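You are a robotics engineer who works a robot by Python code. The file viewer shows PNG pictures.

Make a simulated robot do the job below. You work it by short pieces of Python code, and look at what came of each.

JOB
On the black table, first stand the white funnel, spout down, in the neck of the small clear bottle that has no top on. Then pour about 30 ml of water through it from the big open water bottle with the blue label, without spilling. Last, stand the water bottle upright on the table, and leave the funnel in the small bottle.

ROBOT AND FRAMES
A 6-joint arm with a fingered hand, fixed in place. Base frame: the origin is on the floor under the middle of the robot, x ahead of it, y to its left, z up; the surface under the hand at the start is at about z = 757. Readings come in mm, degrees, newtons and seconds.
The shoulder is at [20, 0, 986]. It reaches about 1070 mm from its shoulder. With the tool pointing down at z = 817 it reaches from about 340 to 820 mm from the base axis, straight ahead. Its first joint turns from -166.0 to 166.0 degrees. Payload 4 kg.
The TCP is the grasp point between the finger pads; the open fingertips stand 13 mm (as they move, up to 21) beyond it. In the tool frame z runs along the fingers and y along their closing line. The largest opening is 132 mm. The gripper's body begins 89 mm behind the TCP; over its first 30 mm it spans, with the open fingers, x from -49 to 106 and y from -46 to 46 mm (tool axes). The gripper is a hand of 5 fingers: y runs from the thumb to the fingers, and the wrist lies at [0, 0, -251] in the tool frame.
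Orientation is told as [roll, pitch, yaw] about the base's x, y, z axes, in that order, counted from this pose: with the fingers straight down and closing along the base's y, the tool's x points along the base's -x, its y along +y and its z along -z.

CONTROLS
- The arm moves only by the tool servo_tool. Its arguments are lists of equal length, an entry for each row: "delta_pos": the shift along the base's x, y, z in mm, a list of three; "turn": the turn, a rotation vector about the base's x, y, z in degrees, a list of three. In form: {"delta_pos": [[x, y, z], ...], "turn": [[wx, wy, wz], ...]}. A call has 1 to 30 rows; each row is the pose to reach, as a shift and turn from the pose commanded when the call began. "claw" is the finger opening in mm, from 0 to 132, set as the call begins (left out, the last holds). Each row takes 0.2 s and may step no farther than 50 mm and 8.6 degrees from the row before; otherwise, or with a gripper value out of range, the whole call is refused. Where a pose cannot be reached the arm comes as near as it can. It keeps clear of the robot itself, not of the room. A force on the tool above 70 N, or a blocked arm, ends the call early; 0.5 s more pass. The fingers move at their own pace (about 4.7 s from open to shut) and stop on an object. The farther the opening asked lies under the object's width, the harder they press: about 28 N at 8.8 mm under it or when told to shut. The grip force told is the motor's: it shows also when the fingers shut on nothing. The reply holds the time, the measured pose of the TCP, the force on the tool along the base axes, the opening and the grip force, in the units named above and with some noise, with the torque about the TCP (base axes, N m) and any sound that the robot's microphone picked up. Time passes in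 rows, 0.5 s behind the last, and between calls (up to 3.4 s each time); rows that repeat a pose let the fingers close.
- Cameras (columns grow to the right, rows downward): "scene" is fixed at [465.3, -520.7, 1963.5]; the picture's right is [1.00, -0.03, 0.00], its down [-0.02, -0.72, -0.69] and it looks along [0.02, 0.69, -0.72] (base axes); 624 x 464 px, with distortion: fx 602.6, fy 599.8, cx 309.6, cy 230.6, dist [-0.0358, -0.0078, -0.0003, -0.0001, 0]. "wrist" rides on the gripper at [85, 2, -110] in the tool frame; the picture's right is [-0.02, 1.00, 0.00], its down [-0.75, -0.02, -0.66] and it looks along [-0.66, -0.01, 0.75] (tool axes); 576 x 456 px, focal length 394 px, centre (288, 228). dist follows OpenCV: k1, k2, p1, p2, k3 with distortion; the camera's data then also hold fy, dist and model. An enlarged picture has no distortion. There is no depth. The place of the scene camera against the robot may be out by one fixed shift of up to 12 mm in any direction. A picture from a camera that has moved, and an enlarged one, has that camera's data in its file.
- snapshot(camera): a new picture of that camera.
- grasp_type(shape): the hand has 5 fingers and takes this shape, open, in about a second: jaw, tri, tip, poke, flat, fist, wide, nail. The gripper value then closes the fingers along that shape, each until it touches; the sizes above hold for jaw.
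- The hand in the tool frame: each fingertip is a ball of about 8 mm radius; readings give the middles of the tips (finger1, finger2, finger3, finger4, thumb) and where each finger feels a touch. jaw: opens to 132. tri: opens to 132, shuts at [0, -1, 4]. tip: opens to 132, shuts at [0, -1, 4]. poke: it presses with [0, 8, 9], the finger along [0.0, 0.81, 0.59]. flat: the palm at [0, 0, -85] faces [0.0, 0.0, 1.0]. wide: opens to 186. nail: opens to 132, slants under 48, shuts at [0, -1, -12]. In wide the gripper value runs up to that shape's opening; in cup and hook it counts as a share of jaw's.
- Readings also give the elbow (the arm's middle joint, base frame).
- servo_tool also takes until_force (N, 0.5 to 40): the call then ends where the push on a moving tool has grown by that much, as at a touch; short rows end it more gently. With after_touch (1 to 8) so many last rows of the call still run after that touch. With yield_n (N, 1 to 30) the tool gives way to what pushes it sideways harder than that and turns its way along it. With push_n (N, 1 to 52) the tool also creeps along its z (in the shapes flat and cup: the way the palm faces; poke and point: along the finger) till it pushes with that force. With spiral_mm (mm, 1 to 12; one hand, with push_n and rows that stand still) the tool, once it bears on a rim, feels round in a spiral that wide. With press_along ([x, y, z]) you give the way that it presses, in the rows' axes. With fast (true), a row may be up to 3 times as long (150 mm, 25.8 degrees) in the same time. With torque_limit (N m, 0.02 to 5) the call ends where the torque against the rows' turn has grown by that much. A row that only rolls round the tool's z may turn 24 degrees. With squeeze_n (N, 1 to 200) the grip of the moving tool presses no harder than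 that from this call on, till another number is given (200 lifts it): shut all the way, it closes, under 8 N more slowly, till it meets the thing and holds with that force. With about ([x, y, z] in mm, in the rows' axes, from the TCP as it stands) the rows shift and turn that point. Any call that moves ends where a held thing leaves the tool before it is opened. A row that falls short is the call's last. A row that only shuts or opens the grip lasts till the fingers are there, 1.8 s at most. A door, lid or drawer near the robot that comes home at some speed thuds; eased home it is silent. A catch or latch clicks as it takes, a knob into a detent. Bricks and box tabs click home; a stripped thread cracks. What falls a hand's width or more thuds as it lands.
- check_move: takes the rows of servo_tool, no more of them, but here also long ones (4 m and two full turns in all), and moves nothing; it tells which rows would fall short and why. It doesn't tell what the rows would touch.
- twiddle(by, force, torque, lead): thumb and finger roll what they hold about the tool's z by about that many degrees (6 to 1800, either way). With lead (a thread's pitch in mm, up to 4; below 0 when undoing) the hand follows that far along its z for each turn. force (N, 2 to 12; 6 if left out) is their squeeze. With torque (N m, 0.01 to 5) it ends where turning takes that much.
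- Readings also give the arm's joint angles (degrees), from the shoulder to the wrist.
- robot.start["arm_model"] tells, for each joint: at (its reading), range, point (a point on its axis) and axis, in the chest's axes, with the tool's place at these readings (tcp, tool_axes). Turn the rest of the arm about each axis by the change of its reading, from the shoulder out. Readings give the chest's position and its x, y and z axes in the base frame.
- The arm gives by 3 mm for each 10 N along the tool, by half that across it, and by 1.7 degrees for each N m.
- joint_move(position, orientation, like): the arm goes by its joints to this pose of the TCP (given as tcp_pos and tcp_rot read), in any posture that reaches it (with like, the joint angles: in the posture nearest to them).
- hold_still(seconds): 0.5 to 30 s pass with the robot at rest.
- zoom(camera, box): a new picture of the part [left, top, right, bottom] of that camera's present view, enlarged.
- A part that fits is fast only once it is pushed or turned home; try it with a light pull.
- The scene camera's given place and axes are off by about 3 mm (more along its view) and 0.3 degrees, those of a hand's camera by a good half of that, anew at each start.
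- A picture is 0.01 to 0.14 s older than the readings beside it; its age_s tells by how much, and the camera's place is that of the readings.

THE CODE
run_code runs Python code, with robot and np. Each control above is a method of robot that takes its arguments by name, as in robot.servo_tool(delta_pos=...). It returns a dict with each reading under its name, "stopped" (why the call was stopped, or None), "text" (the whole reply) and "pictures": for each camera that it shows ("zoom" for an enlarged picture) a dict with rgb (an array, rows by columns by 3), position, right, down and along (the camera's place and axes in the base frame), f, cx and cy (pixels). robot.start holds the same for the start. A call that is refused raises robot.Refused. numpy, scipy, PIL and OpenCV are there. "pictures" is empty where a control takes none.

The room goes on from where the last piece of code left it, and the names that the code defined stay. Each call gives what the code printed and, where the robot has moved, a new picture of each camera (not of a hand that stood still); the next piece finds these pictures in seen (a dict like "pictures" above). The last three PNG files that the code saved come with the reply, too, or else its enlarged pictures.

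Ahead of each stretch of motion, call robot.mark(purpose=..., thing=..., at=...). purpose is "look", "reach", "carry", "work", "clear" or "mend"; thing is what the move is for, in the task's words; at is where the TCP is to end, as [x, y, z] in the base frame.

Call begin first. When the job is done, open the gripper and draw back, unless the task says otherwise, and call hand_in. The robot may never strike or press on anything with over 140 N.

Request:
begin()

```text
The code runs in /workdir/runs/start0.
clock: 0.0
tcp_pos: [376.1, 493.4, 1072.7]
tcp_rot: [-0.1, 0.0, 0.0]
wrist_force: [0.1, -0.6, 0.1]
torque: [0.0, 0.02, -0.01]
grip_width: 131.9
grasp_force: 0.1
shape: jaw
fingertips: [[35.7, 73.7, 4.9], [11.5, 74.0, 5.7], [-11.9, 74.3, 4.6], [-35.1, 74.6, 4.6], [-0.1, -76.0, 2.7]]
joint angles: [-54.1, 28.4, 0.0, 74.9, 0.0, 76.8, -35.8]
elbow: [165.9, 204.3, 1366.0]
chest position: [0.2, 0.1, 985.9]
chest axes: [[1.0, 0.0, 0.0], [0.0, 1.0, 0.0], [0.0, 0.0, 1.0]]
at 0 s; pictures: scene, wrist
```

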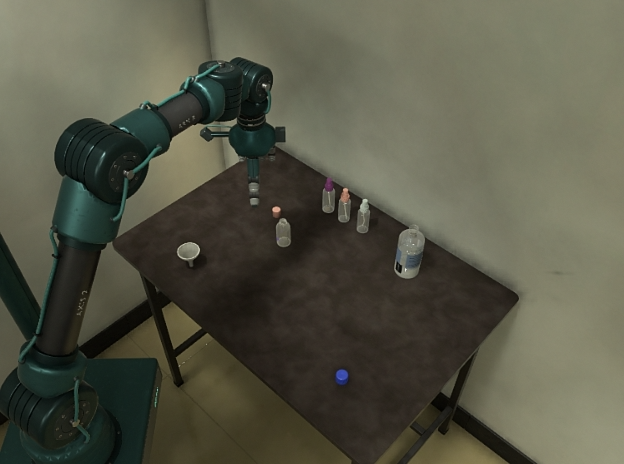

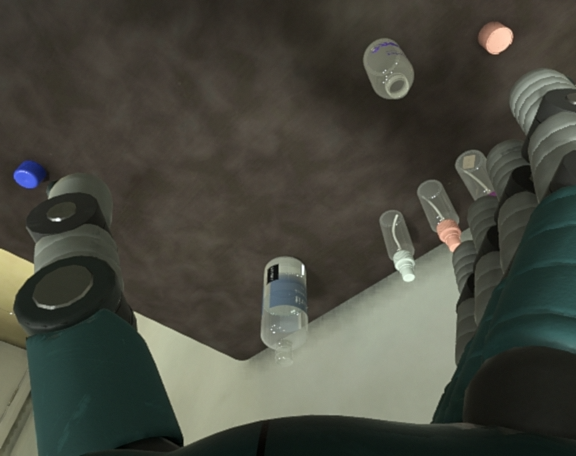

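```python
import json
print({k:v for k,v in robot.start.items() if k not in('pictures',)})
for k,p in robot.start['pictures'].items():
    print(k,{a:b for a,b in p.items() if a!='rgb'})
from PIL import Image
def z(cam,box,name):
    r=robot.zoom(camera=cam,box=box)
    p=r['pictures']['zoom']
    Image.fromarray(p['rgb']).save(name)
    print(name,p['rgb'].shape,{a:b for a,b in p.items() if a!='rgb'})
    return p
zf=z('scene',[160,228,220,280],'zf.png')
zs=z('scene',[254,198,314,256],'zs.png')
zb=z('scene',[370,215,450,287],'zb.png')
```

```text
{'stopped': None, 'text': 'clock: 0.0\ntcp_pos: [376.1, 493.4, 1072.7]\ntcp_rot: [-0.1, 0.0, 0.0]\nwrist_force: [0.1, -0.6, 0.1]\ntorque: [0.0, 0.02, -0.01]\ngrip_width: 131.9\ngrasp_force: 0.1\nshape: jaw\nfingertips: [[35.7, 73.7, 4.9], [11.5, 74.0, 5.7], [-11.9, 74.3, 4.6], [-35.1, 74.6, 4.6], [-0.1, -76.0, 2.7]]\njoint angles: [-54.1, 28.4, 0.0, 74.9, 0.0, 76.8, -35.8]\nelbow: [165.9, 204.3, 1366.0]\nchest position: [0.2, 0.1, 985.9]\nchest axes: [[1.0, 0.0, 0.0], [0.0, 1.0, 0.0], [0.0, 0.0, 1.0]]', 'clock': 0.0, 'tcp_pos': [376.1, 493.4, 1072.7], 'tcp_rot': [-0.1, 0.0, 0.0], 'wrist_force': [0.1, -0.6, 0.1], 'torque': [0.0, 0.02, -0.01], 'grip_width': 131.9, 'grasp_force': 0.1, 'shape': 'jaw', 'fingertips': [[35.7, 73.7, 4.9], [11.5, 74.0, 5.7], [-11.9, 74.3, 4.6], [-35.1, 74.6, 4.6], [-0.1, -76.0, 2.7]], 'joint angles': [-54.1, 28.4, 0.0, 74.9, 0.0, 76.8, -35.8], 'elbow': [165.9, 204.3, 1366.0], 'chest position': [0.2, 0.1, 985.9], 'chest axes': [[1.0, 0.0, 0.0], [0.0, 1.0, 0.0], [0.0, 0.0, 1.0]], 'arm_model': {'at': [-54.15, 28.37, 0.0, 74.85, -0.02, 76.78, -35.84], 'range': [[-164.0, 164.0], [-84.0, 118.0], [0.0, 0.0], [2.0, 147.0], [-84.0, 84.0], [-115.0, 115.0], [-172.0, 172.0]], 'point': [[20.0, 0.0, -176.1], [20.0,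 0.0, 0.0], [58.0, 52.5, 120.0], [167.3, 203.9, 380.9], [328.5, 426.9, 357.7], [376.5, 493.3, 338.5], [376.4, 493.3, 268.5]], 'axis': [[0.0, 0.0, -1.0], [-0.8105, 0.5857, 0.0], [0.0, 0.0, 0.0], [-0.8105, 0.5857, 0.0], [-0.134, -0.1854, -0.9735], [-0.8107, 0.5855, 0.0001], [0.0, 0.0001, -1.0]], 'slides': [False, False, False, False, False, False, False], 'tcp': [376.4, 493.3, 87.1], 'tool_axes': [[-1.0, 0.0, 0.0], [0.0, 1.0, 0.0001], [0.0, 0.0001, -1.0]]}}
scene {'position': array([ 465.3, -520.7, 1963.5]), 'right': array([ 0.9995, -0.0303,  0.    ]), 'down': array([-0.0218, -0.7197, -0.694 ]), 'along': array([ 0.0211,  0.6937, -0.72  ]), 'f': 602.6, 'cx': 309.6, 'cy': 230.6, 'fy': 599.8, 'dist': array([-0.0358, -0.0078, -0.0003, -0.0001,  0.    ]), 'model': 'radial', 'age_s': 0.109}
wrist {'position': array([ 292.6,  492.7, 1182.7]), 'right': array([0.0213, 0.9998, 0.0012]), 'down': array([ 0.7513, -0.0168,  0.6598]), 'along': array([ 0.6597, -0.0133, -0.7514]), 'f': 393.5, 'cx': 288.0, 'cy': 228.0, 'age_s': 0.049}
zf.png (458, 624, 3) {'position': array([ 465.3, -520.7, 1963.5]), 'right': array([ 0.9995, -0.0303,  0.    ]), 'down': array([-0.0218, -0.7197, -0.694 ]), 'along': array([ 0.0211,  0.6937, -0.72  ]), 'f': 5276.5, 'cx': 1360.8, 'cy': 22.7, 'age_s': 0.109}
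zs.png (458, 624, 3) {'position': array([ 465.3, -520.7, 1963.5]), 'right': array([ 0.9995, -0.0303,  0.    ]), 'down': array([-0.0218, -0.7197, -0.694 ]), 'along': array([ 0.0211,  0.6937, -0.72  ]), 'f': 4738.3, 'cx': 513.1, 'cy': 257.5, 'age_s': 0.109}
zb.png (458, 624, 3) {'position': array([ 465.3, -520.7, 1963.5]), 'right': array([ 0.9995, -0.0303,  0.    ]), 'down': array([-0.0218, -0.7197, -0.694 ]), 'along': array([ 0.0211,  0.6937, -0.72  ]), 'f': 3812.5, 'cx': -324.4, 'cy': 99.0, 'age_s': 0.109}
at 0 s; pictures: zf.png, zs.png, zb.png
```

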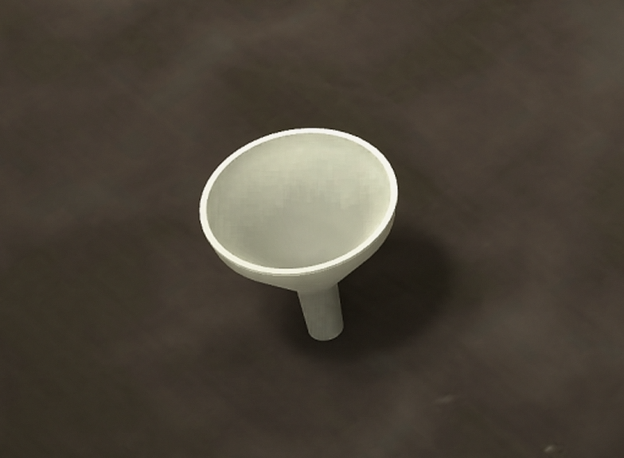

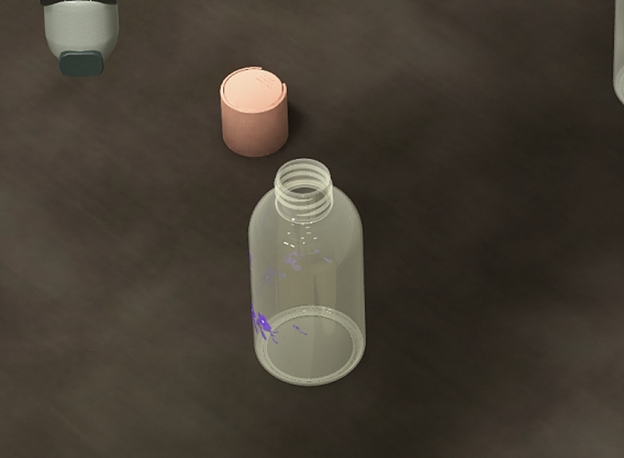

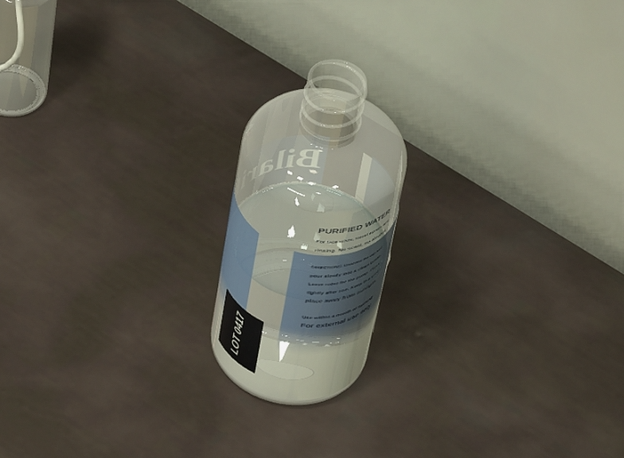

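```python
ws=z('wrist',[345,25,440,110],'ws.png')
wb=z('wrist',[215,245,355,375],'wb.png')
za=z('scene',[100,130,530,460],'za.png')
```

```text
ws.png (456, 576, 3) {'position': array([ 292.6,  492.7, 1182.7]), 'right': array([0.0213, 0.9998, 0.0012]), 'down': array([ 0.7513, -0.0168,  0.6598]), 'along': array([ 0.6597, -0.0133, -0.7514]), 'f': 2111.1, 'cx': -272.6, 'cy': 1089.0, 'age_s': 0.049}
wb.png (456, 576, 3) {'position': array([ 292.6,  492.7, 1182.7]), 'right': array([0.0213, 0.9998, 0.0012]), 'down': array([ 0.7513, -0.0168,  0.6598]), 'along': array([ 0.6597, -0.0133, -0.7514]), 'f': 1380.4, 'cx': 298.5, 'cy': -59.6, 'age_s': 0.049}
za.png (458, 624, 3) {'position': array([ 465.3, -520.7, 1963.5]), 'right': array([ 0.9995, -0.0303,  0.    ]), 'down': array([-0.0218, -0.7197, -0.694 ]), 'along': array([ 0.0211,  0.6937, -0.72  ]), 'f': 825.3, 'cx': 304.3, 'cy': 139.0, 'age_s': 0.109}
at 0 s; pictures: ws.png, wb.png, za.png
```

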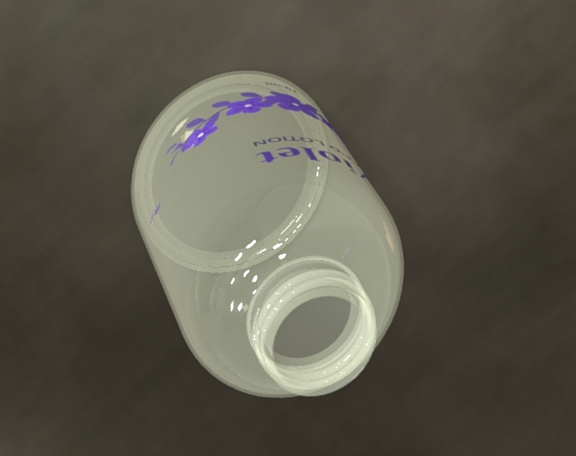

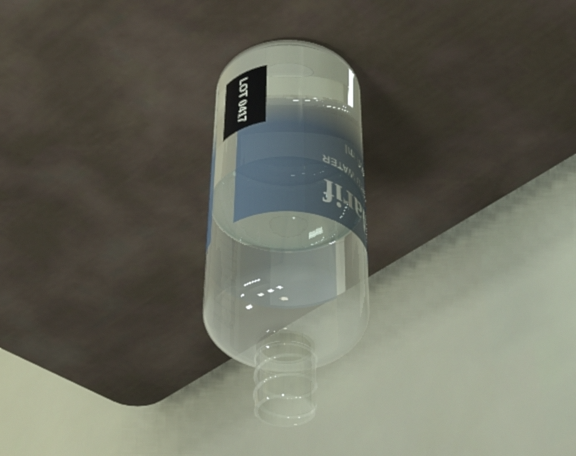

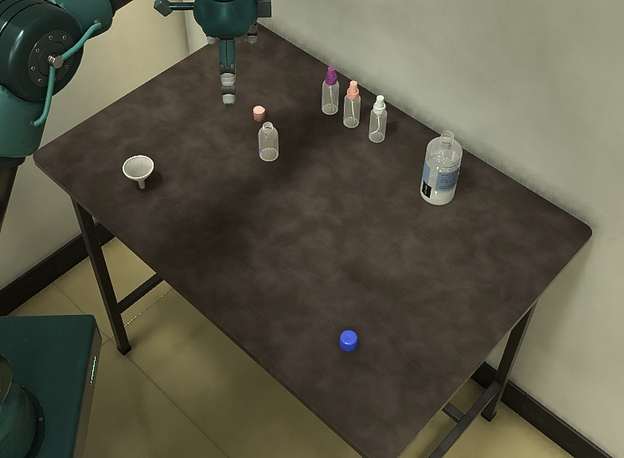

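```python
import cv2
from scipy.spatial.transform import Rotation as Rot
np.set_printoptions(precision=1,suppress=True)
def ray(p,u,v):
    x=(u-p['cx'])/p['f']; y=(v-p['cy'])/p.get('fy',p['f'])
    if 'dist' in p and p['dist'] is not None:
        K=np.array([[p['f'],0,p['cx']],[0,p['fy'],p['cy']],[0,0,1]])
        x,y=cv2.undistortPoints(np.array([[[u,v]]],float),K,np.array(p['dist']))[0,0]
    d=np.array(p['along'])+x*np.array(p['right'])+y*np.array(p['down'])
    return np.array(p['position'],float),d/np.linalg.norm(d)
def onz(p,u,v,zz):
    o,d=ray(p,u,v); return o+d*(zz-o[2])/d[2]
def tri(*obs):
    A=np.zeros((3,3));b=np.zeros(3);rs=[]
    for p,u,v in obs:
        o,d=ray(p,u,v);M=np.eye(3)-np.outer(d,d);A+=M;b+=M@o;rs.append((o,M))
    X=np.linalg.solve(A,b)
    return X,[round(float(np.linalg.norm(M@(X-o))),2) for o,M in rs]
def proj(p,X):
    X=np.atleast_2d(X)-np.array(p['position'])
    zc=X@np.array(p['along']);x=X@np.array(p['right'])/zc;y=X@np.array(p['down'])/zc
    if 'dist' in p and p['dist'] is not None:
        k1,k2,p1,p2,k3=p['dist'];r2=x*x+y*y;s=1+k1*r2+k2*r2*r2
        x,y=x*s+2*p1*x*y+p2*(r2+2*x*x),y*s+p1*(r2+2*y*y)+2*p2*x*y
    return np.stack([p['cx']+p['f']*x,p['cy']+p.get('fy',p['f'])*y],1)
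S0=robot.start['pictures']['scene'];W0=robot.start['pictures']['wrist']
print('small mouth',tri((zs,303.5,181),(ws,319,339)))
print('small base',tri((zs,310,345),(ws,230,172)))
print('big mouth',tri((zb,337,82),(wb,286,409)))
print('pink cap top',tri((zs,253,89),(W0,498,40)))
print('blue cap',tri((S0,342,374),(W0,28,176)))
print('funnel base',onz(zf,326,328,757))
print('small base',onz(zs,310,345,757),onz(ws,230,172,757))
for n,uv in dict(a=(34,157),b=(593,232),c=(257,22),d=(396,457)).items(): print(n,onz(za,*uv,757))
for uv in [(329,108),(351,121),(377,136),(437,192),(348,345),(259,117)]: print(uv,onz(za,*uv,757))
```

```text
small mouth (array([428.1, 585.3, 852.4]), [1.97, 1.97])
small base (array([427.8, 585.2, 773.3]), [1.81, 1.81])
big mouth (array([746.3, 480.2, 923.1]), [2.27, 2.27])
pink cap top (array([407.9, 685.6, 797.5]), [2.84, 2.84])
blue cap (array([556.4, 171.4, 780.9]), [2.13, 2.13])
funnel base [185.7 523.7 757. ]
small base [428.8 601.7 757. ] [431.4 587.9 757. ]
a [-38.1 608.3 757. ]
b [1022.   389.2  757. ]
c [ 401.1 1027.1  757. ]
d [616.5 -16.  757. ]
(329, 108) [555.4 730.8 757. ]
(351, 121) [599.  690.6 757. ]
(377, 136) [649.  645.7 757. ]
(437, 192) [750.  493.3 757. ]
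(348, 345) [557.9 171.5 757. ]
(259, 117) [408.2 708.2 757. ]
at 0 s; pictures: none, as the robot has not moved
```

```python
zh=z('scene',[195,110,305,215],'zh.png')
def crop(p,box,s,name,pts=None):
    im=Image.fromarray(p['rgb']).crop(box).resize(((box[2]-box[0])*s,(box[3]-box[1])*s),Image.BICUBIC)
    a=np.array(im).copy()
    if pts is not None:
        for P,col in pts:
            for u,v in P:
                cv2.circle(a,(int(round((u+0.5-box[0])*s-0.5)),int(round((v+0.5-box[1])*s-0.5))),1,col,-1)
    Image.fromarray(a).save(name)
crop(zf,(180,110,420,360),4,'c1.png')
T0=np.array(robot.start['tcp_pos']);R0=np.diag([-1.,1,-1])
tips=T0+np.array(robot.start['fingertips'])@R0.T
print(proj(zh,tips),proj(zs,tips))
```

```text
zh.png (458, 624, 3) {'position': array([ 465.3, -520.7, 1963.5]), 'right': array([ 1., -0.,  0.]), 'down': array([-0. , -0.7, -0.7]), 'along': array([ 0. ,  0.7, -0.7]), 'f': 2611.1, 'cx': 570.9, 'cy': 526.2, 'age_s': 0.109}
[[275.9 229.8]
 [321.4 229.8]
 [365.  227. ]
 [408.4 225.8]
 [333.5 418.9]] [[ -22.2 -280.3]
 [  60.3 -280.5]
 [ 139.5 -285.5]
 [ 218.2 -287.7]
 [  82.3   62.7]]
at 0 s; pictures: zh.png, c1.png
```

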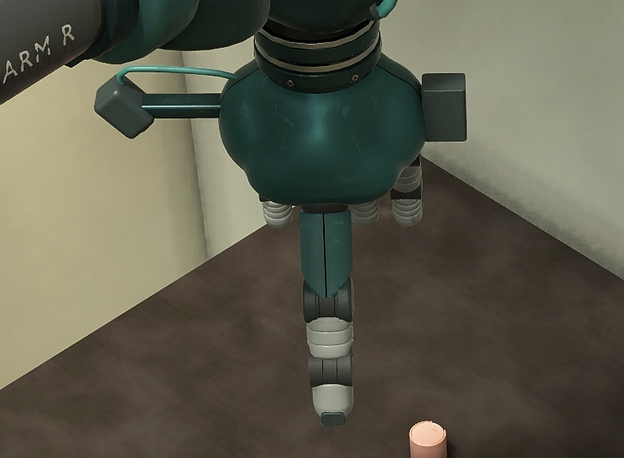

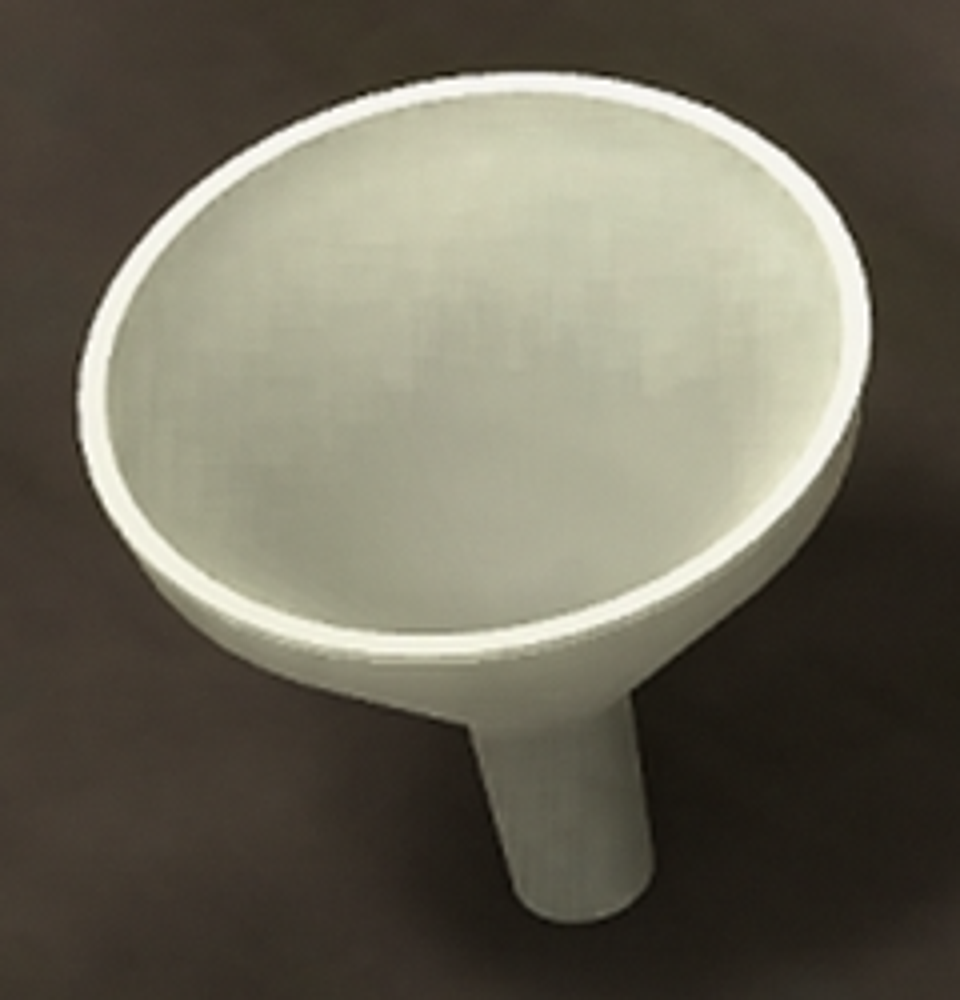

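```python
from scipy.optimize import least_squares
from scipy import ndimage as ndi
np.set_printoptions(precision=2,suppress=True)
SH=np.array(S0['down'])*9.0+np.array(S0['right'])*2.0
def sc(p):
    q=dict(p);q['position']=np.array(p['position'])+SH;return q
def circ(c,r,n=(0,0,1),N=72):
    n=np.array(n,float);n/=np.linalg.norm(n);a=np.cross(n,[0.3,0.9,0.1]);a/=np.linalg.norm(a);b=np.cross(n,a)
    t=np.linspace(0,2*np.pi,N,endpoint=False)[:,None]
    return np.array(c)+r*(np.cos(t)*a+np.sin(t)*b)
def fitc(P):
    A=np.c_[2*P[:,:2],np.ones(len(P))];s=np.linalg.lstsq(A,(P[:,:2]**2).sum(1),rcond=None)[0]
    r=np.sqrt(s[2]+s[0]**2+s[1]**2);return s[:2],r,np.std(np.linalg.norm(P[:,:2]-s[:2],axis=1))
g=zf['rgb'].astype(float).mean(2)
m=(g>195).astype(np.uint8)
cs,_=cv2.findContours(m,cv2.RETR_EXTERNAL,cv2.CHAIN_APPROX_NONE);c=max(cs,key=len)[:,0,:]
rimF0=c
for zz in (805,810,815,820):
    print(zz,fitc(np.array([onz(sc(zf),u,v,zz) for u,v in c])))
print('base',onz(sc(zf),325.7,327.5,757))
```

```text
805 (array([186.64, 520.14]), np.float64(28.576464275186176), np.float64(0.10408289849490265))
810 (array([187.86, 515.6 ]), np.float64(28.452461823146212), np.float64(0.10363124938587619))
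815 (array([189.08, 511.05]), np.float64(28.32845937110089), np.float64(0.10317960027685177))
820 (array([190.3 , 506.51]), np.float64(28.204456919070786), np.float64(0.10272795116781955))
base [188.81 511.92 757.  ]
at 0 s; pictures: none, as the robot has not moved
```

```python
def rev(p,xy,prof,N=90):
    return np.vstack([proj(p,circ([xy[0],xy[1],h],r,N=N)) for h,r in prof])
crop(zf,(180,110,420,360),4,'c1.png',[(rev(sc(zf),(188.95,511.6),[(814.4,28.4),(805.5,27.3),(781,6.2),(757,5.2)]),(255,0,0))])
crop(zs,(230,140,390,400),4,'c2.png')
crop(ws,(120,60,420,410),3,'c3.png')
```

```text
at 0 s; pictures: c1.png, c2.png, c3.png
```

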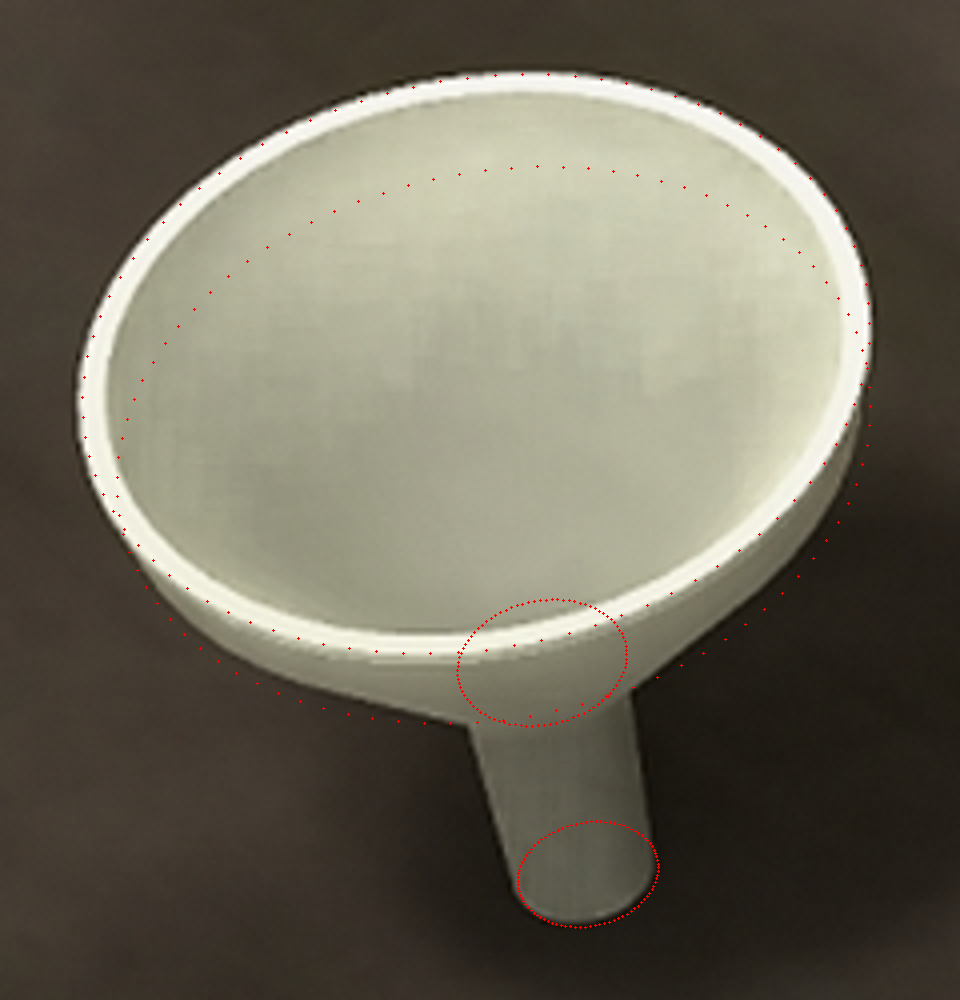

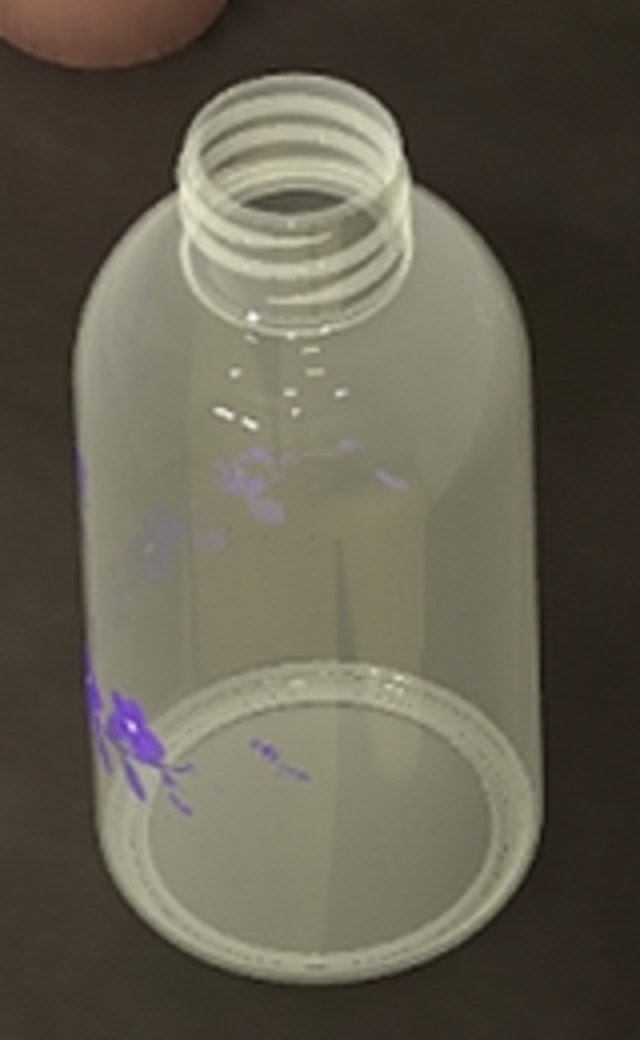

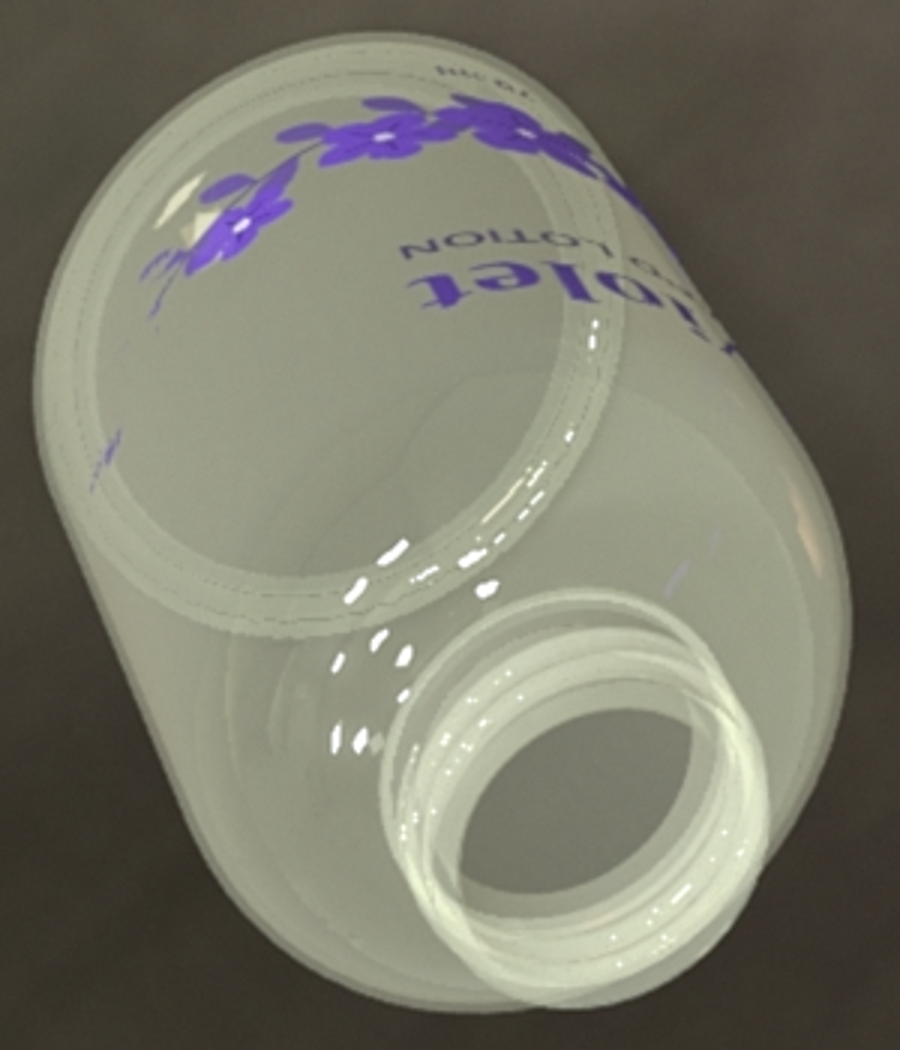

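```python
print('small mouth',tri((sc(zs),302.8,177.2),(ws,319,341.4)))
print('small base',tri((sc(zs),309.9,346.6),(ws,229.7,171.3)))
print('big mouth',tri((sc(zb),337,82),(wb,286,409)))
AM=robot.start['arm_model'];CH=np.array([0,0,985.9])
def fk(q,pts=False):
    P=[np.array(p,float) for p in AM['point']];A=[np.array(a,float) for a in AM['axis']]
    t=np.array(AM['tcp'],float);R=np.array(AM['tool_axes'],float).T
    for i in range(7):
        if np.linalg.norm(A[i])<.5: continue
        Q=Rot.from_rotvec(A[i]/np.linalg.norm(A[i])*np.radians(q[i]-AM['at'][i])).as_matrix()
        for j in range(i+1,7):
            P[j]=P[i]+Q@(P[j]-P[i]);A[j]=Q@A[j]
        t=P[i]+Q@(t-P[i]);R=Q@R
    return (t+CH,R,[p+CH for p in P]) if pts else (t+CH,R)
IDX=[0,1,3,4,5,6]
def ik(T,R,q0):
    def f(x):
        q=np.zeros(7);q[IDX]=x;t,r=fk(q)
        return np.r_[t-T,300*Rot.from_matrix(r@R.T).as_rotvec()]
    s=least_squares(f,np.array(q0,float)[IDX]);q=np.zeros(7);q[IDX]=s.x
    return q,np.linalg.norm(s.fun)
def Rof(rpy): return Rot.from_euler('xyz',rpy,degrees=True).as_matrix()@R0
def rpyof(R): return Rot.from_matrix(R@R0.T).as_euler('xyz',degrees=True)
def Rside(head,pitch):
    h=np.radians(head);p=np.radians(pitch)
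    zt=np.array([np.cos(h)*np.cos(p),np.sin(h)*np.cos(p),-np.sin(p)])
    xt=np.array([np.cos(h)*np.sin(p),np.sin(h)*np.sin(p),np.cos(p)])
    return np.c_[xt,np.cross(zt,xt),zt]
q0=AM['at']
for head in (20,33,45,60):
  for pit in (0,10,20,30):
    print(head,pit,rpyof(Rside(head,pit)),*ik(np.array([747,482,835.]),Rside(head,pit),[-33,60,0,80,0,-50,170]))
```

```text
small mouth (array([431.09, 587.26, 841.26]), [0.08, 0.08])
small base (array([430.88, 587.52, 758.15]), [0.05, 0.05])
big mouth (array([750.22, 477.78, 917.44]), [1.45, 1.45])
solution.py:74: UserWarning: Gimbal lock detected. Setting third angle to zero since it is not possible to uniquely determine all angles.
20 0 [160.  90.   0.] [-44.26  68.84   0.    83.75  44.39 -54.03 128.39] 1.3489443482709686e-10
20 10 [   0.   80. -160.] [-42.84  63.11   0.    86.54  32.13 -44.06 117.77] 2.1685737680902873e-10
20 20 [   0.   70. -160.] [-41.48  59.04   0.    86.07  23.78 -31.44 110.61] 6.048106246639382e-13
20 30 [   0.   60. -160.] [-40.24  56.58   0.    82.84  18.24 -16.97 105.94] 2.95621767485983e-12
33 0 [147.  90.   0.] [-34.11  65.25   0.    89.09   2.54 -64.32  92.29] 3.951753337972247e-13
33 10 [  -0.   80. -147.] [-33.96  60.86   0.    90.26   1.49 -51.1   91.33] 6.496756588204248e-13
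33 20 [   0.   70. -147.] [-33.88  57.45   0.    89.01   1.02 -36.44  90.9 ] 4.887039349596618e-13
33 30 [   0.   60. -147.] [-33.82  55.31   0.    85.34   0.75 -20.65  90.67] 3.452706860679029e-13
45 0 [135.  90.   0.] [-24.    68.15   0.    84.98 -40.36 -56.38  54.71] 4.114867087167258e-13
45 10 [  -0.   80. -135.] [-25.46  62.56   0.    87.53 -28.25 -45.87  65.38] 8.111727029521205e-13
45 20 [   0.   70. -135.] [-26.72  58.62   0.    86.88 -20.54 -32.79  72.08] 5.833399128231267e-13
45 30 [   0.   60. -135.] [-27.82  56.23   0.    83.55 -15.61 -17.98  76.28] 2.6749309317464254e-13
60 0 [120.  90.   0.] [-17.39  73.27   0.    73.77 -59.41 -38.13  43.76] 5.022350019224096e-12
60 10 [   0.   80. -120.] [-18.38  67.33   0.    77.57 -49.17 -30.15  51.06] 6.723001675451667e-13
60 20 [   0.   70. -120.] [-19.84  62.83   0.    78.11 -40.17 -20.    57.79] 3.2428376365399425e-10
60 30 [   0.   60. -120.] [-21.56  59.96   0.    75.75 -32.93  -7.83  63.3 ] 1.5920660929865245e-11
at 0 s; pictures: none, as the robot has not moved
```

```python
from scipy.spatial.transform import Slerp
CT=np.array([376.4,493.3,1073.0]);CR=R0.copy()
def show(r):
    print(r['text'])
def send(poses,**kw):
    global CT,CR,last
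    dp=[(np.array(t)-CT).tolist() for t,R in poses]
    tu=[Rot.from_matrix(R@CR.T).as_rotvec(degrees=True).tolist() for t,R in poses]
    r=robot.servo_tool(delta_pos=dp,turn=tu,**kw);last=r
    if r['stopped'] is None: CT=np.array(poses[-1][0],float);CR=poses[-1][1].copy()
    else:
        print('STOPPED',r['stopped']);CT=np.array(r['tcp_pos']);CR=Rof(r['tcp_rot'])
    return r
def chk(poses):
    dp=[(np.array(t)-CT).tolist() for t,R in poses]
    tu=[Rot.from_matrix(R@CR.T).as_rotvec(degrees=True).tolist() for t,R in poses]
    return robot.check_move(delta_pos=dp,turn=tu)['text']
def ease(n): 
    s=np.arange(1,n+1)/n; return s*s*(3-2*s)
def line(T,R,n,via=None):
    T=np.array(T,float);sl=Slerp([0,1],Rot.from_matrix([CR,R]));out=[]
    ctrl=[CT]+([np.array(v,float) for v in via] if via else [])+[T]
    for s in ease(n):
        P=list(ctrl)
        while len(P)>1: P=[a*(1-s)+b*s for a,b in zip(P,P[1:])]
        out.append((P[0],sl(min(s,1)).as_matrix()))
    return out
RF=Rof([0,0,-40])
robot.mark(purpose='reach',thing='white funnel',at=[189,511.5,824])
r=robot.grasp_type(shape='tri');print(r['fingertips'])
r=send(line([189,511.5,868],RF,13,via=[[200,510,1000]]),claw=76);show(r)
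```

```text
[[35.2, 100.6, -9.6], [11.5, 74.0, 5.7], [-11.9, 74.3, 4.6], [-35.2, 100.4, -10.2], [-0.1, -76.0, 2.7]]
clock: 4.0
tcp_pos: [188.2, 511.8, 867.7]
tcp_rot: [-0.1, 0.0, -39.8]
wrist_force: [-0.4, -0.5, -0.4]
torque: [0.0, -0.01, -0.03]
grip_width: 76.0
grasp_force: 0.1
shape: tri
fingertips: [[35.2, 100.6, -9.6], [12.5, 45.5, 5.1], [-11.8, 45.0, 4.7], [-35.2, 100.4, -10.2], [0.5, -47.1, 3.7]]
joint angles: [-71.7, 30.9, 0.0, 106.5, -0.1, 42.6, 21.5]
elbow: [104.8, 256.5, 1354.9]
joints allow a turn about the tool's z of: [150.0, -190.0]
chest position: [0.2, 0.1, 985.9]
chest axes: [[1.0, 0.0, 0.0], [0.0, 1.0, 0.0], [0.0, 0.0, 1.0]]
at 4 s; pictures: scene, wrist
```

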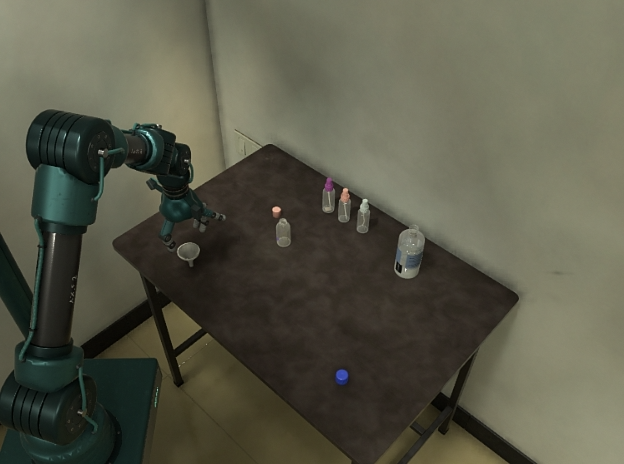

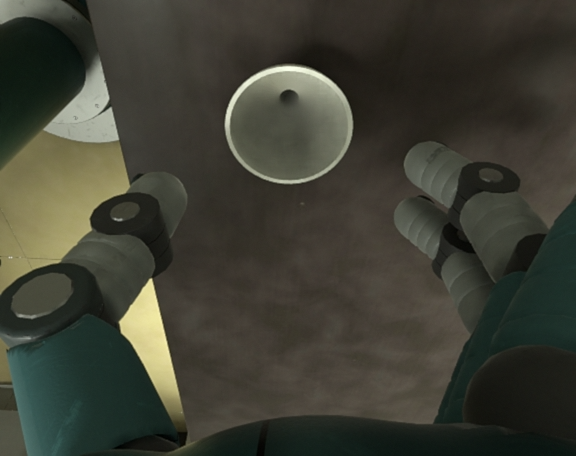

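```python
def z(cam,box,name=None):
    p=robot.zoom(camera=cam,box=box)['pictures']['zoom']
    if name: Image.fromarray(p['rgb']).save(name)
    return p
wf=z('wrist',[210,55,370,195],'wf.png')
g=wf['rgb'].astype(float).mean(2)
m=(g>115).astype(np.uint8)
cs,_=cv2.findContours(m,cv2.RETR_EXTERNAL,cv2.CHAIN_APPROX_NONE);c=max(cs,key=len)[:,0,:]
for zz in (812,814.4,816):
    print(zz,fitc(np.array([onz(wf,u,v,zz) for u,v in c])),fitc(np.array([onz(sc(zf),u,v,zz) for u,v in rimF0])))
crop(wf,(60,0,520,456),2,'c1.png',[(rev(wf,(188.95,511.6),[(814.4,28.4),(781,5)]),(255,0,0)),(c[::12],(0,0,255))])
print(wf['position'])
zz_=z('scene',[140,180,240,280],'c2.png')
```

```text
812 (array([189.2 , 511.62]), np.float64(28.858631630157287), np.float64(0.1629127864905425)) (array([188.35, 513.78]), np.float64(28.40286084232789), np.float64(0.10345058974226896))
814.4 (array([188.26, 512.43]), np.float64(28.435277620918068), np.float64(0.16052286786231815)) (array([188.93, 511.6 ]), np.float64(28.343339665342466), np.float64(0.10323379816993124))
816 (array([187.64, 512.97]), np.float64(28.1530416147353), np.float64(0.15892958877683896)) (array([189.32, 510.14]), np.float64(28.303658880696137), np.float64(0.10308927045504303))
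[125.4 566.9 975.6]
at 4 s; pictures: wf.png, c1.png, c2.png
```

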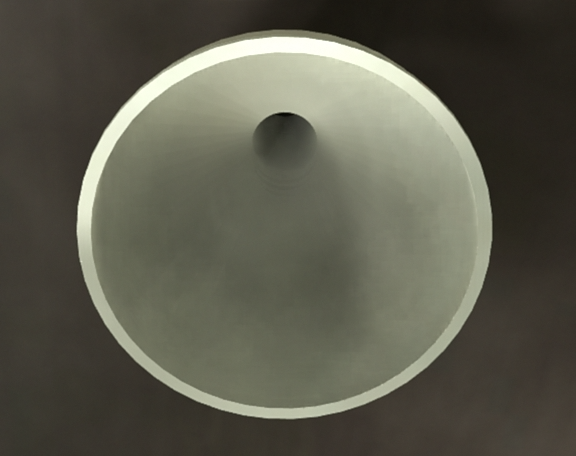

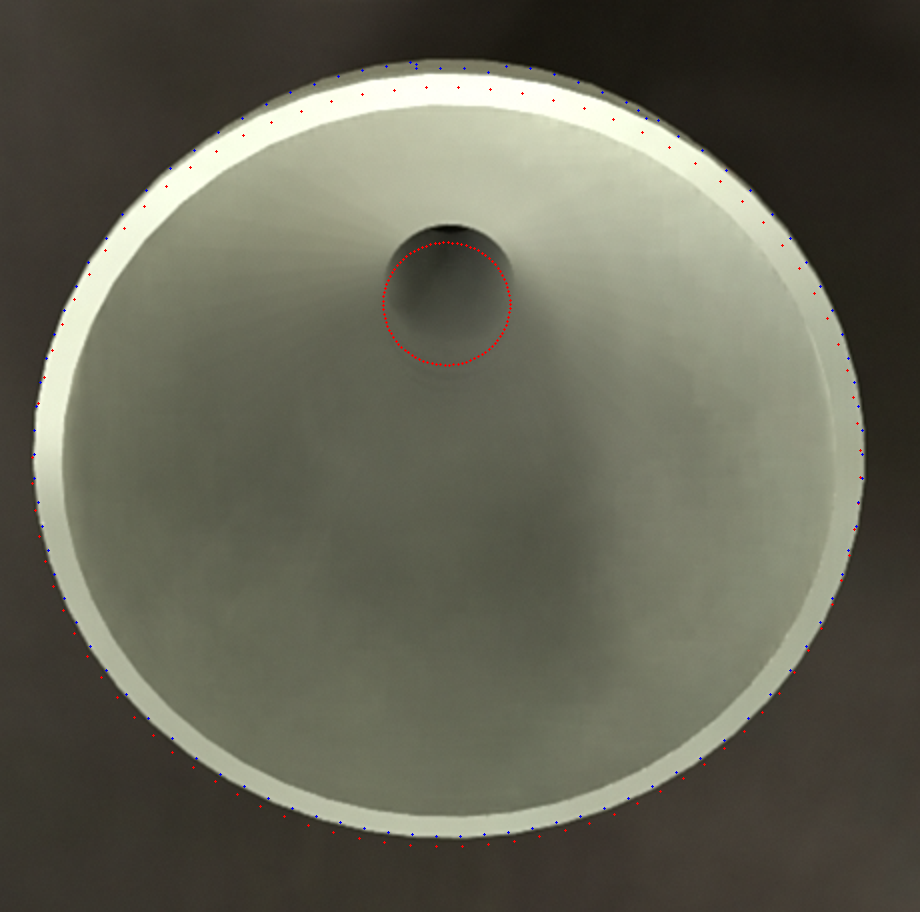

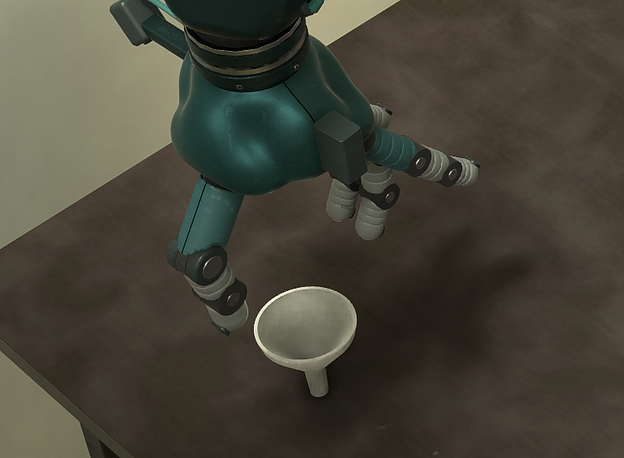

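```python
robot.mark(purpose='reach',thing='white funnel',at=[189,512,815.7])
r=send(line([188.9,511.9,815.7],RF,7),claw=66);print(r['tcp_pos'],r['fingertips'])
r=send([(CT,CR)]*5,claw=0,squeeze_n=6);show(r)
wf2=z('wrist',[150,100,430,320],'c1.png');zf2=z('scene',[150,215,230,285],'c2.png')
```

```text
[189.0, 512.0, 815.9] [[35.2, 102.8, -12.7], [12.3, 40.7, 5.3], [-11.3, 40.8, 5.0], [-35.2, 102.5, -12.9], [-0.4, -43.9, 3.5]]
clock: 8.0
tcp_pos: [189.0, 512.0, 816.2]
tcp_rot: [-0.1, 0.0, -39.7]
wrist_force: [-0.5, 0.1, 0.1]
mean force: [0.0, -0.13, 0.03]
torque: [-0.01, -0.01, 0.0]
grip_width: 49.6
grasp_force: 6.3
shape: tri
fingertips: [[35.7, 81.8, 1.7], [12.0, 30.9, 4.6], [-12.1, 32.6, 5.1], [-35.3, 81.3, 1.8], [0.6, -35.7, 3.6]]
touch: [-, [9.3, 25.5, 4.5], [-11.1, 26.1, 4.2], -, [-0.8, -27.7, 1.9]]
joint angles: [-71.8, 35.4, 0.0, 108.5, -0.1, 36.1, 21.5]
elbow: [114.2, 282.7, 1332.0]
joints allow a turn about the tool's z of: [150.0, -190.0]
chest position: [0.2, 0.1, 985.9]
chest axes: [[1.0, 0.0, 0.0], [0.0, 1.0, 0.0], [0.0, 0.0, 1.0]]
at 8 s; pictures: scene, wrist, c1.png, c2.png
```

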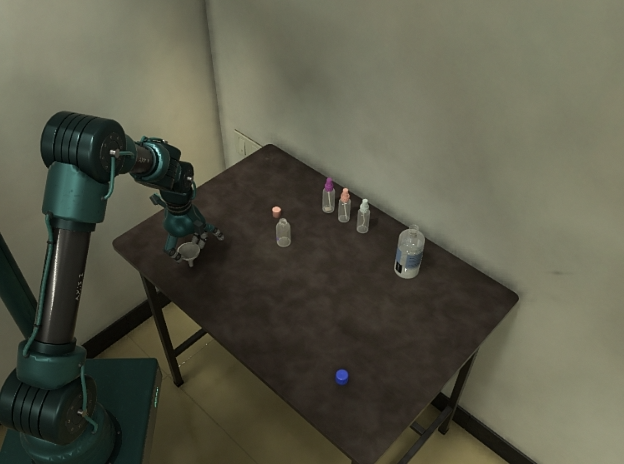

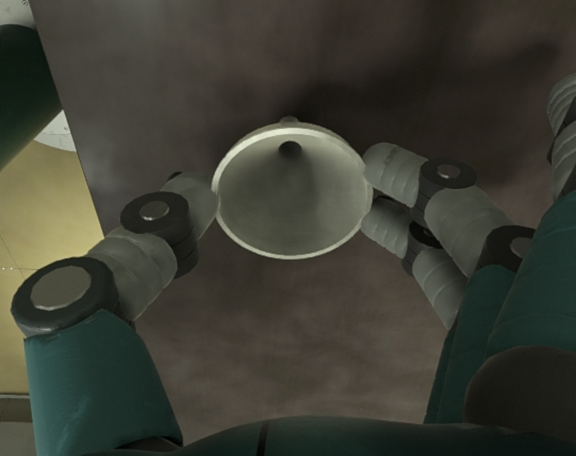

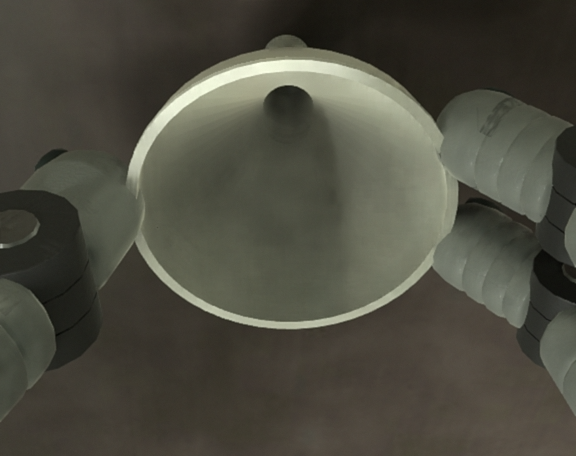

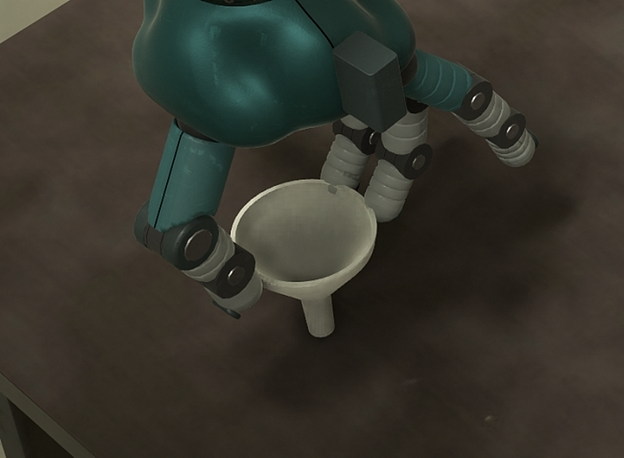

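```python
robot.mark(purpose='carry',thing='white funnel',at=[431,587.3,877])
P=line([431,587.3,914],RF,16,via=[[189,512,940],[260,534,965],[431,587.3,975]])
print(np.array([p[0] for p in P]))
r=send(P);show(r)
wf3=z('wrist',[190,30,390,280],'c1.png');zf3=z('scene',[240,175,325,253],'c2.png')
```

```text
[[188.96 511.92 821.21]
 [189.71 512.16 835.99]
 [192.63 513.08 856.76]
 [199.61 515.26 880.04]
 [212.46 519.26 902.77]
 [232.29 525.43 922.65]
 [259.06 533.76 938.21]
 [291.24 543.78 948.73]
 [325.99 554.59 954.  ]
 [359.61 565.06 954.24]
 [388.46 574.05 950.06]
 [409.91 580.73 942.5 ]
 [423.09 584.84 933.06]
 [429.19 586.74 923.72]
 [430.87 587.26 916.69]
 [431.   587.3  914.  ]]
STOPPED stopped in row 7: the held thing left the tool; the commanded pose is now the measured one
clock: 9.6
tcp_pos: [257.3, 531.6, 935.6]
tcp_rot: [-0.2, 0.1, -39.7]
wrist_force: [0.7, 0.0, 0.6]
torque: [-0.01, 0.0, 0.01]
grip_width: 35.6
grasp_force: 0.0
shape: tri
fingertips: [[35.2, 98.4, -9.5], [11.9, 24.4, 5.7], [-12.6, 24.1, 5.0], [-35.1, 99.1, -9.2], [0.2, -29.4, 3.6]]
joint angles: [-65.9, 30.6, 0.0, 93.9, -0.3, 55.6, 15.9]
elbow: [127.6, 242.2, 1354.5]
joints allow a turn about the tool's z of: [150.0, -180.0]
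chest position: [0.1, 0.1, 985.9]
chest axes: [[1.0, 0.0001, 0.0001], [-0.0001, 1.0, 0.0], [-0.0001, 0.0, 1.0]]
heard: thud
stopped in row 7: the held thing left the tool; the commanded pose is now the measured one
at 11 s; pictures: scene, wrist, c1.png, c2.png
```

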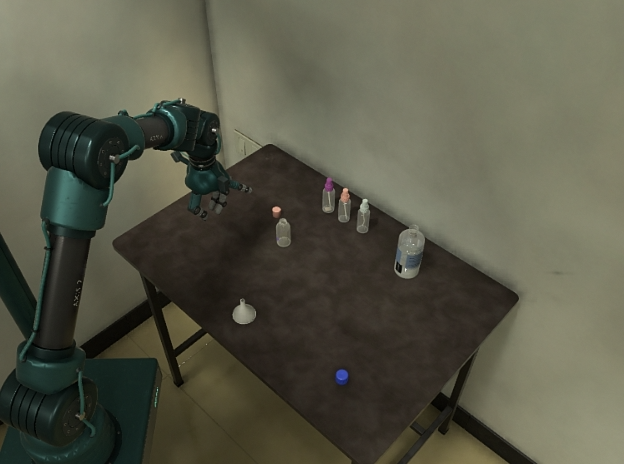

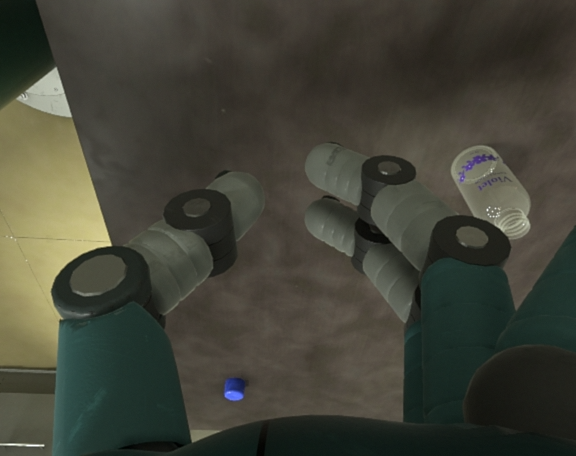

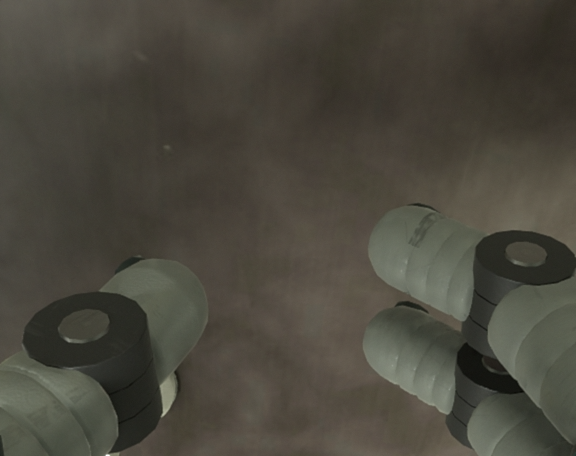

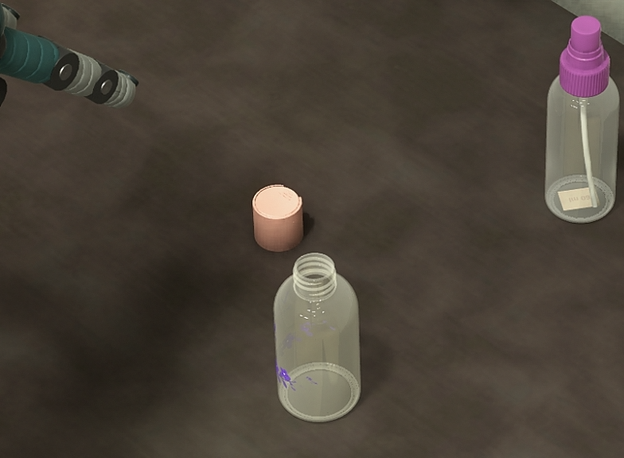

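```python
W1=seen['wrist'];S1=seen['scene']
zf4=z('scene',[205,280,285,340],'c1.png')
def dist_to(P,Q):
    A=Q;B=np.roll(Q,-1,0);d=B-A
    t=np.clip(((P[:,None]-A)*d).sum(2)/(d*d).sum(1),0,1)
    return np.linalg.norm(P[:,None]-(A+t[...,None]*d),axis=2).min(1)
prof=[(814,28.4),(814,26.4),(779,5),(757,5.1)]
crop(wf2,(100,20,480,350),3,'c2.png',[(rev(wf2,(188.5,512.2),prof),(255,0,0))])
crop(zf2,(210,160,410,350),5,'c3.png',[(rev(sc(zf2),(188.85,511.95),prof),(255,0,0))])
```

```text
at 11 s; pictures: c1.png, c2.png, c3.png
```

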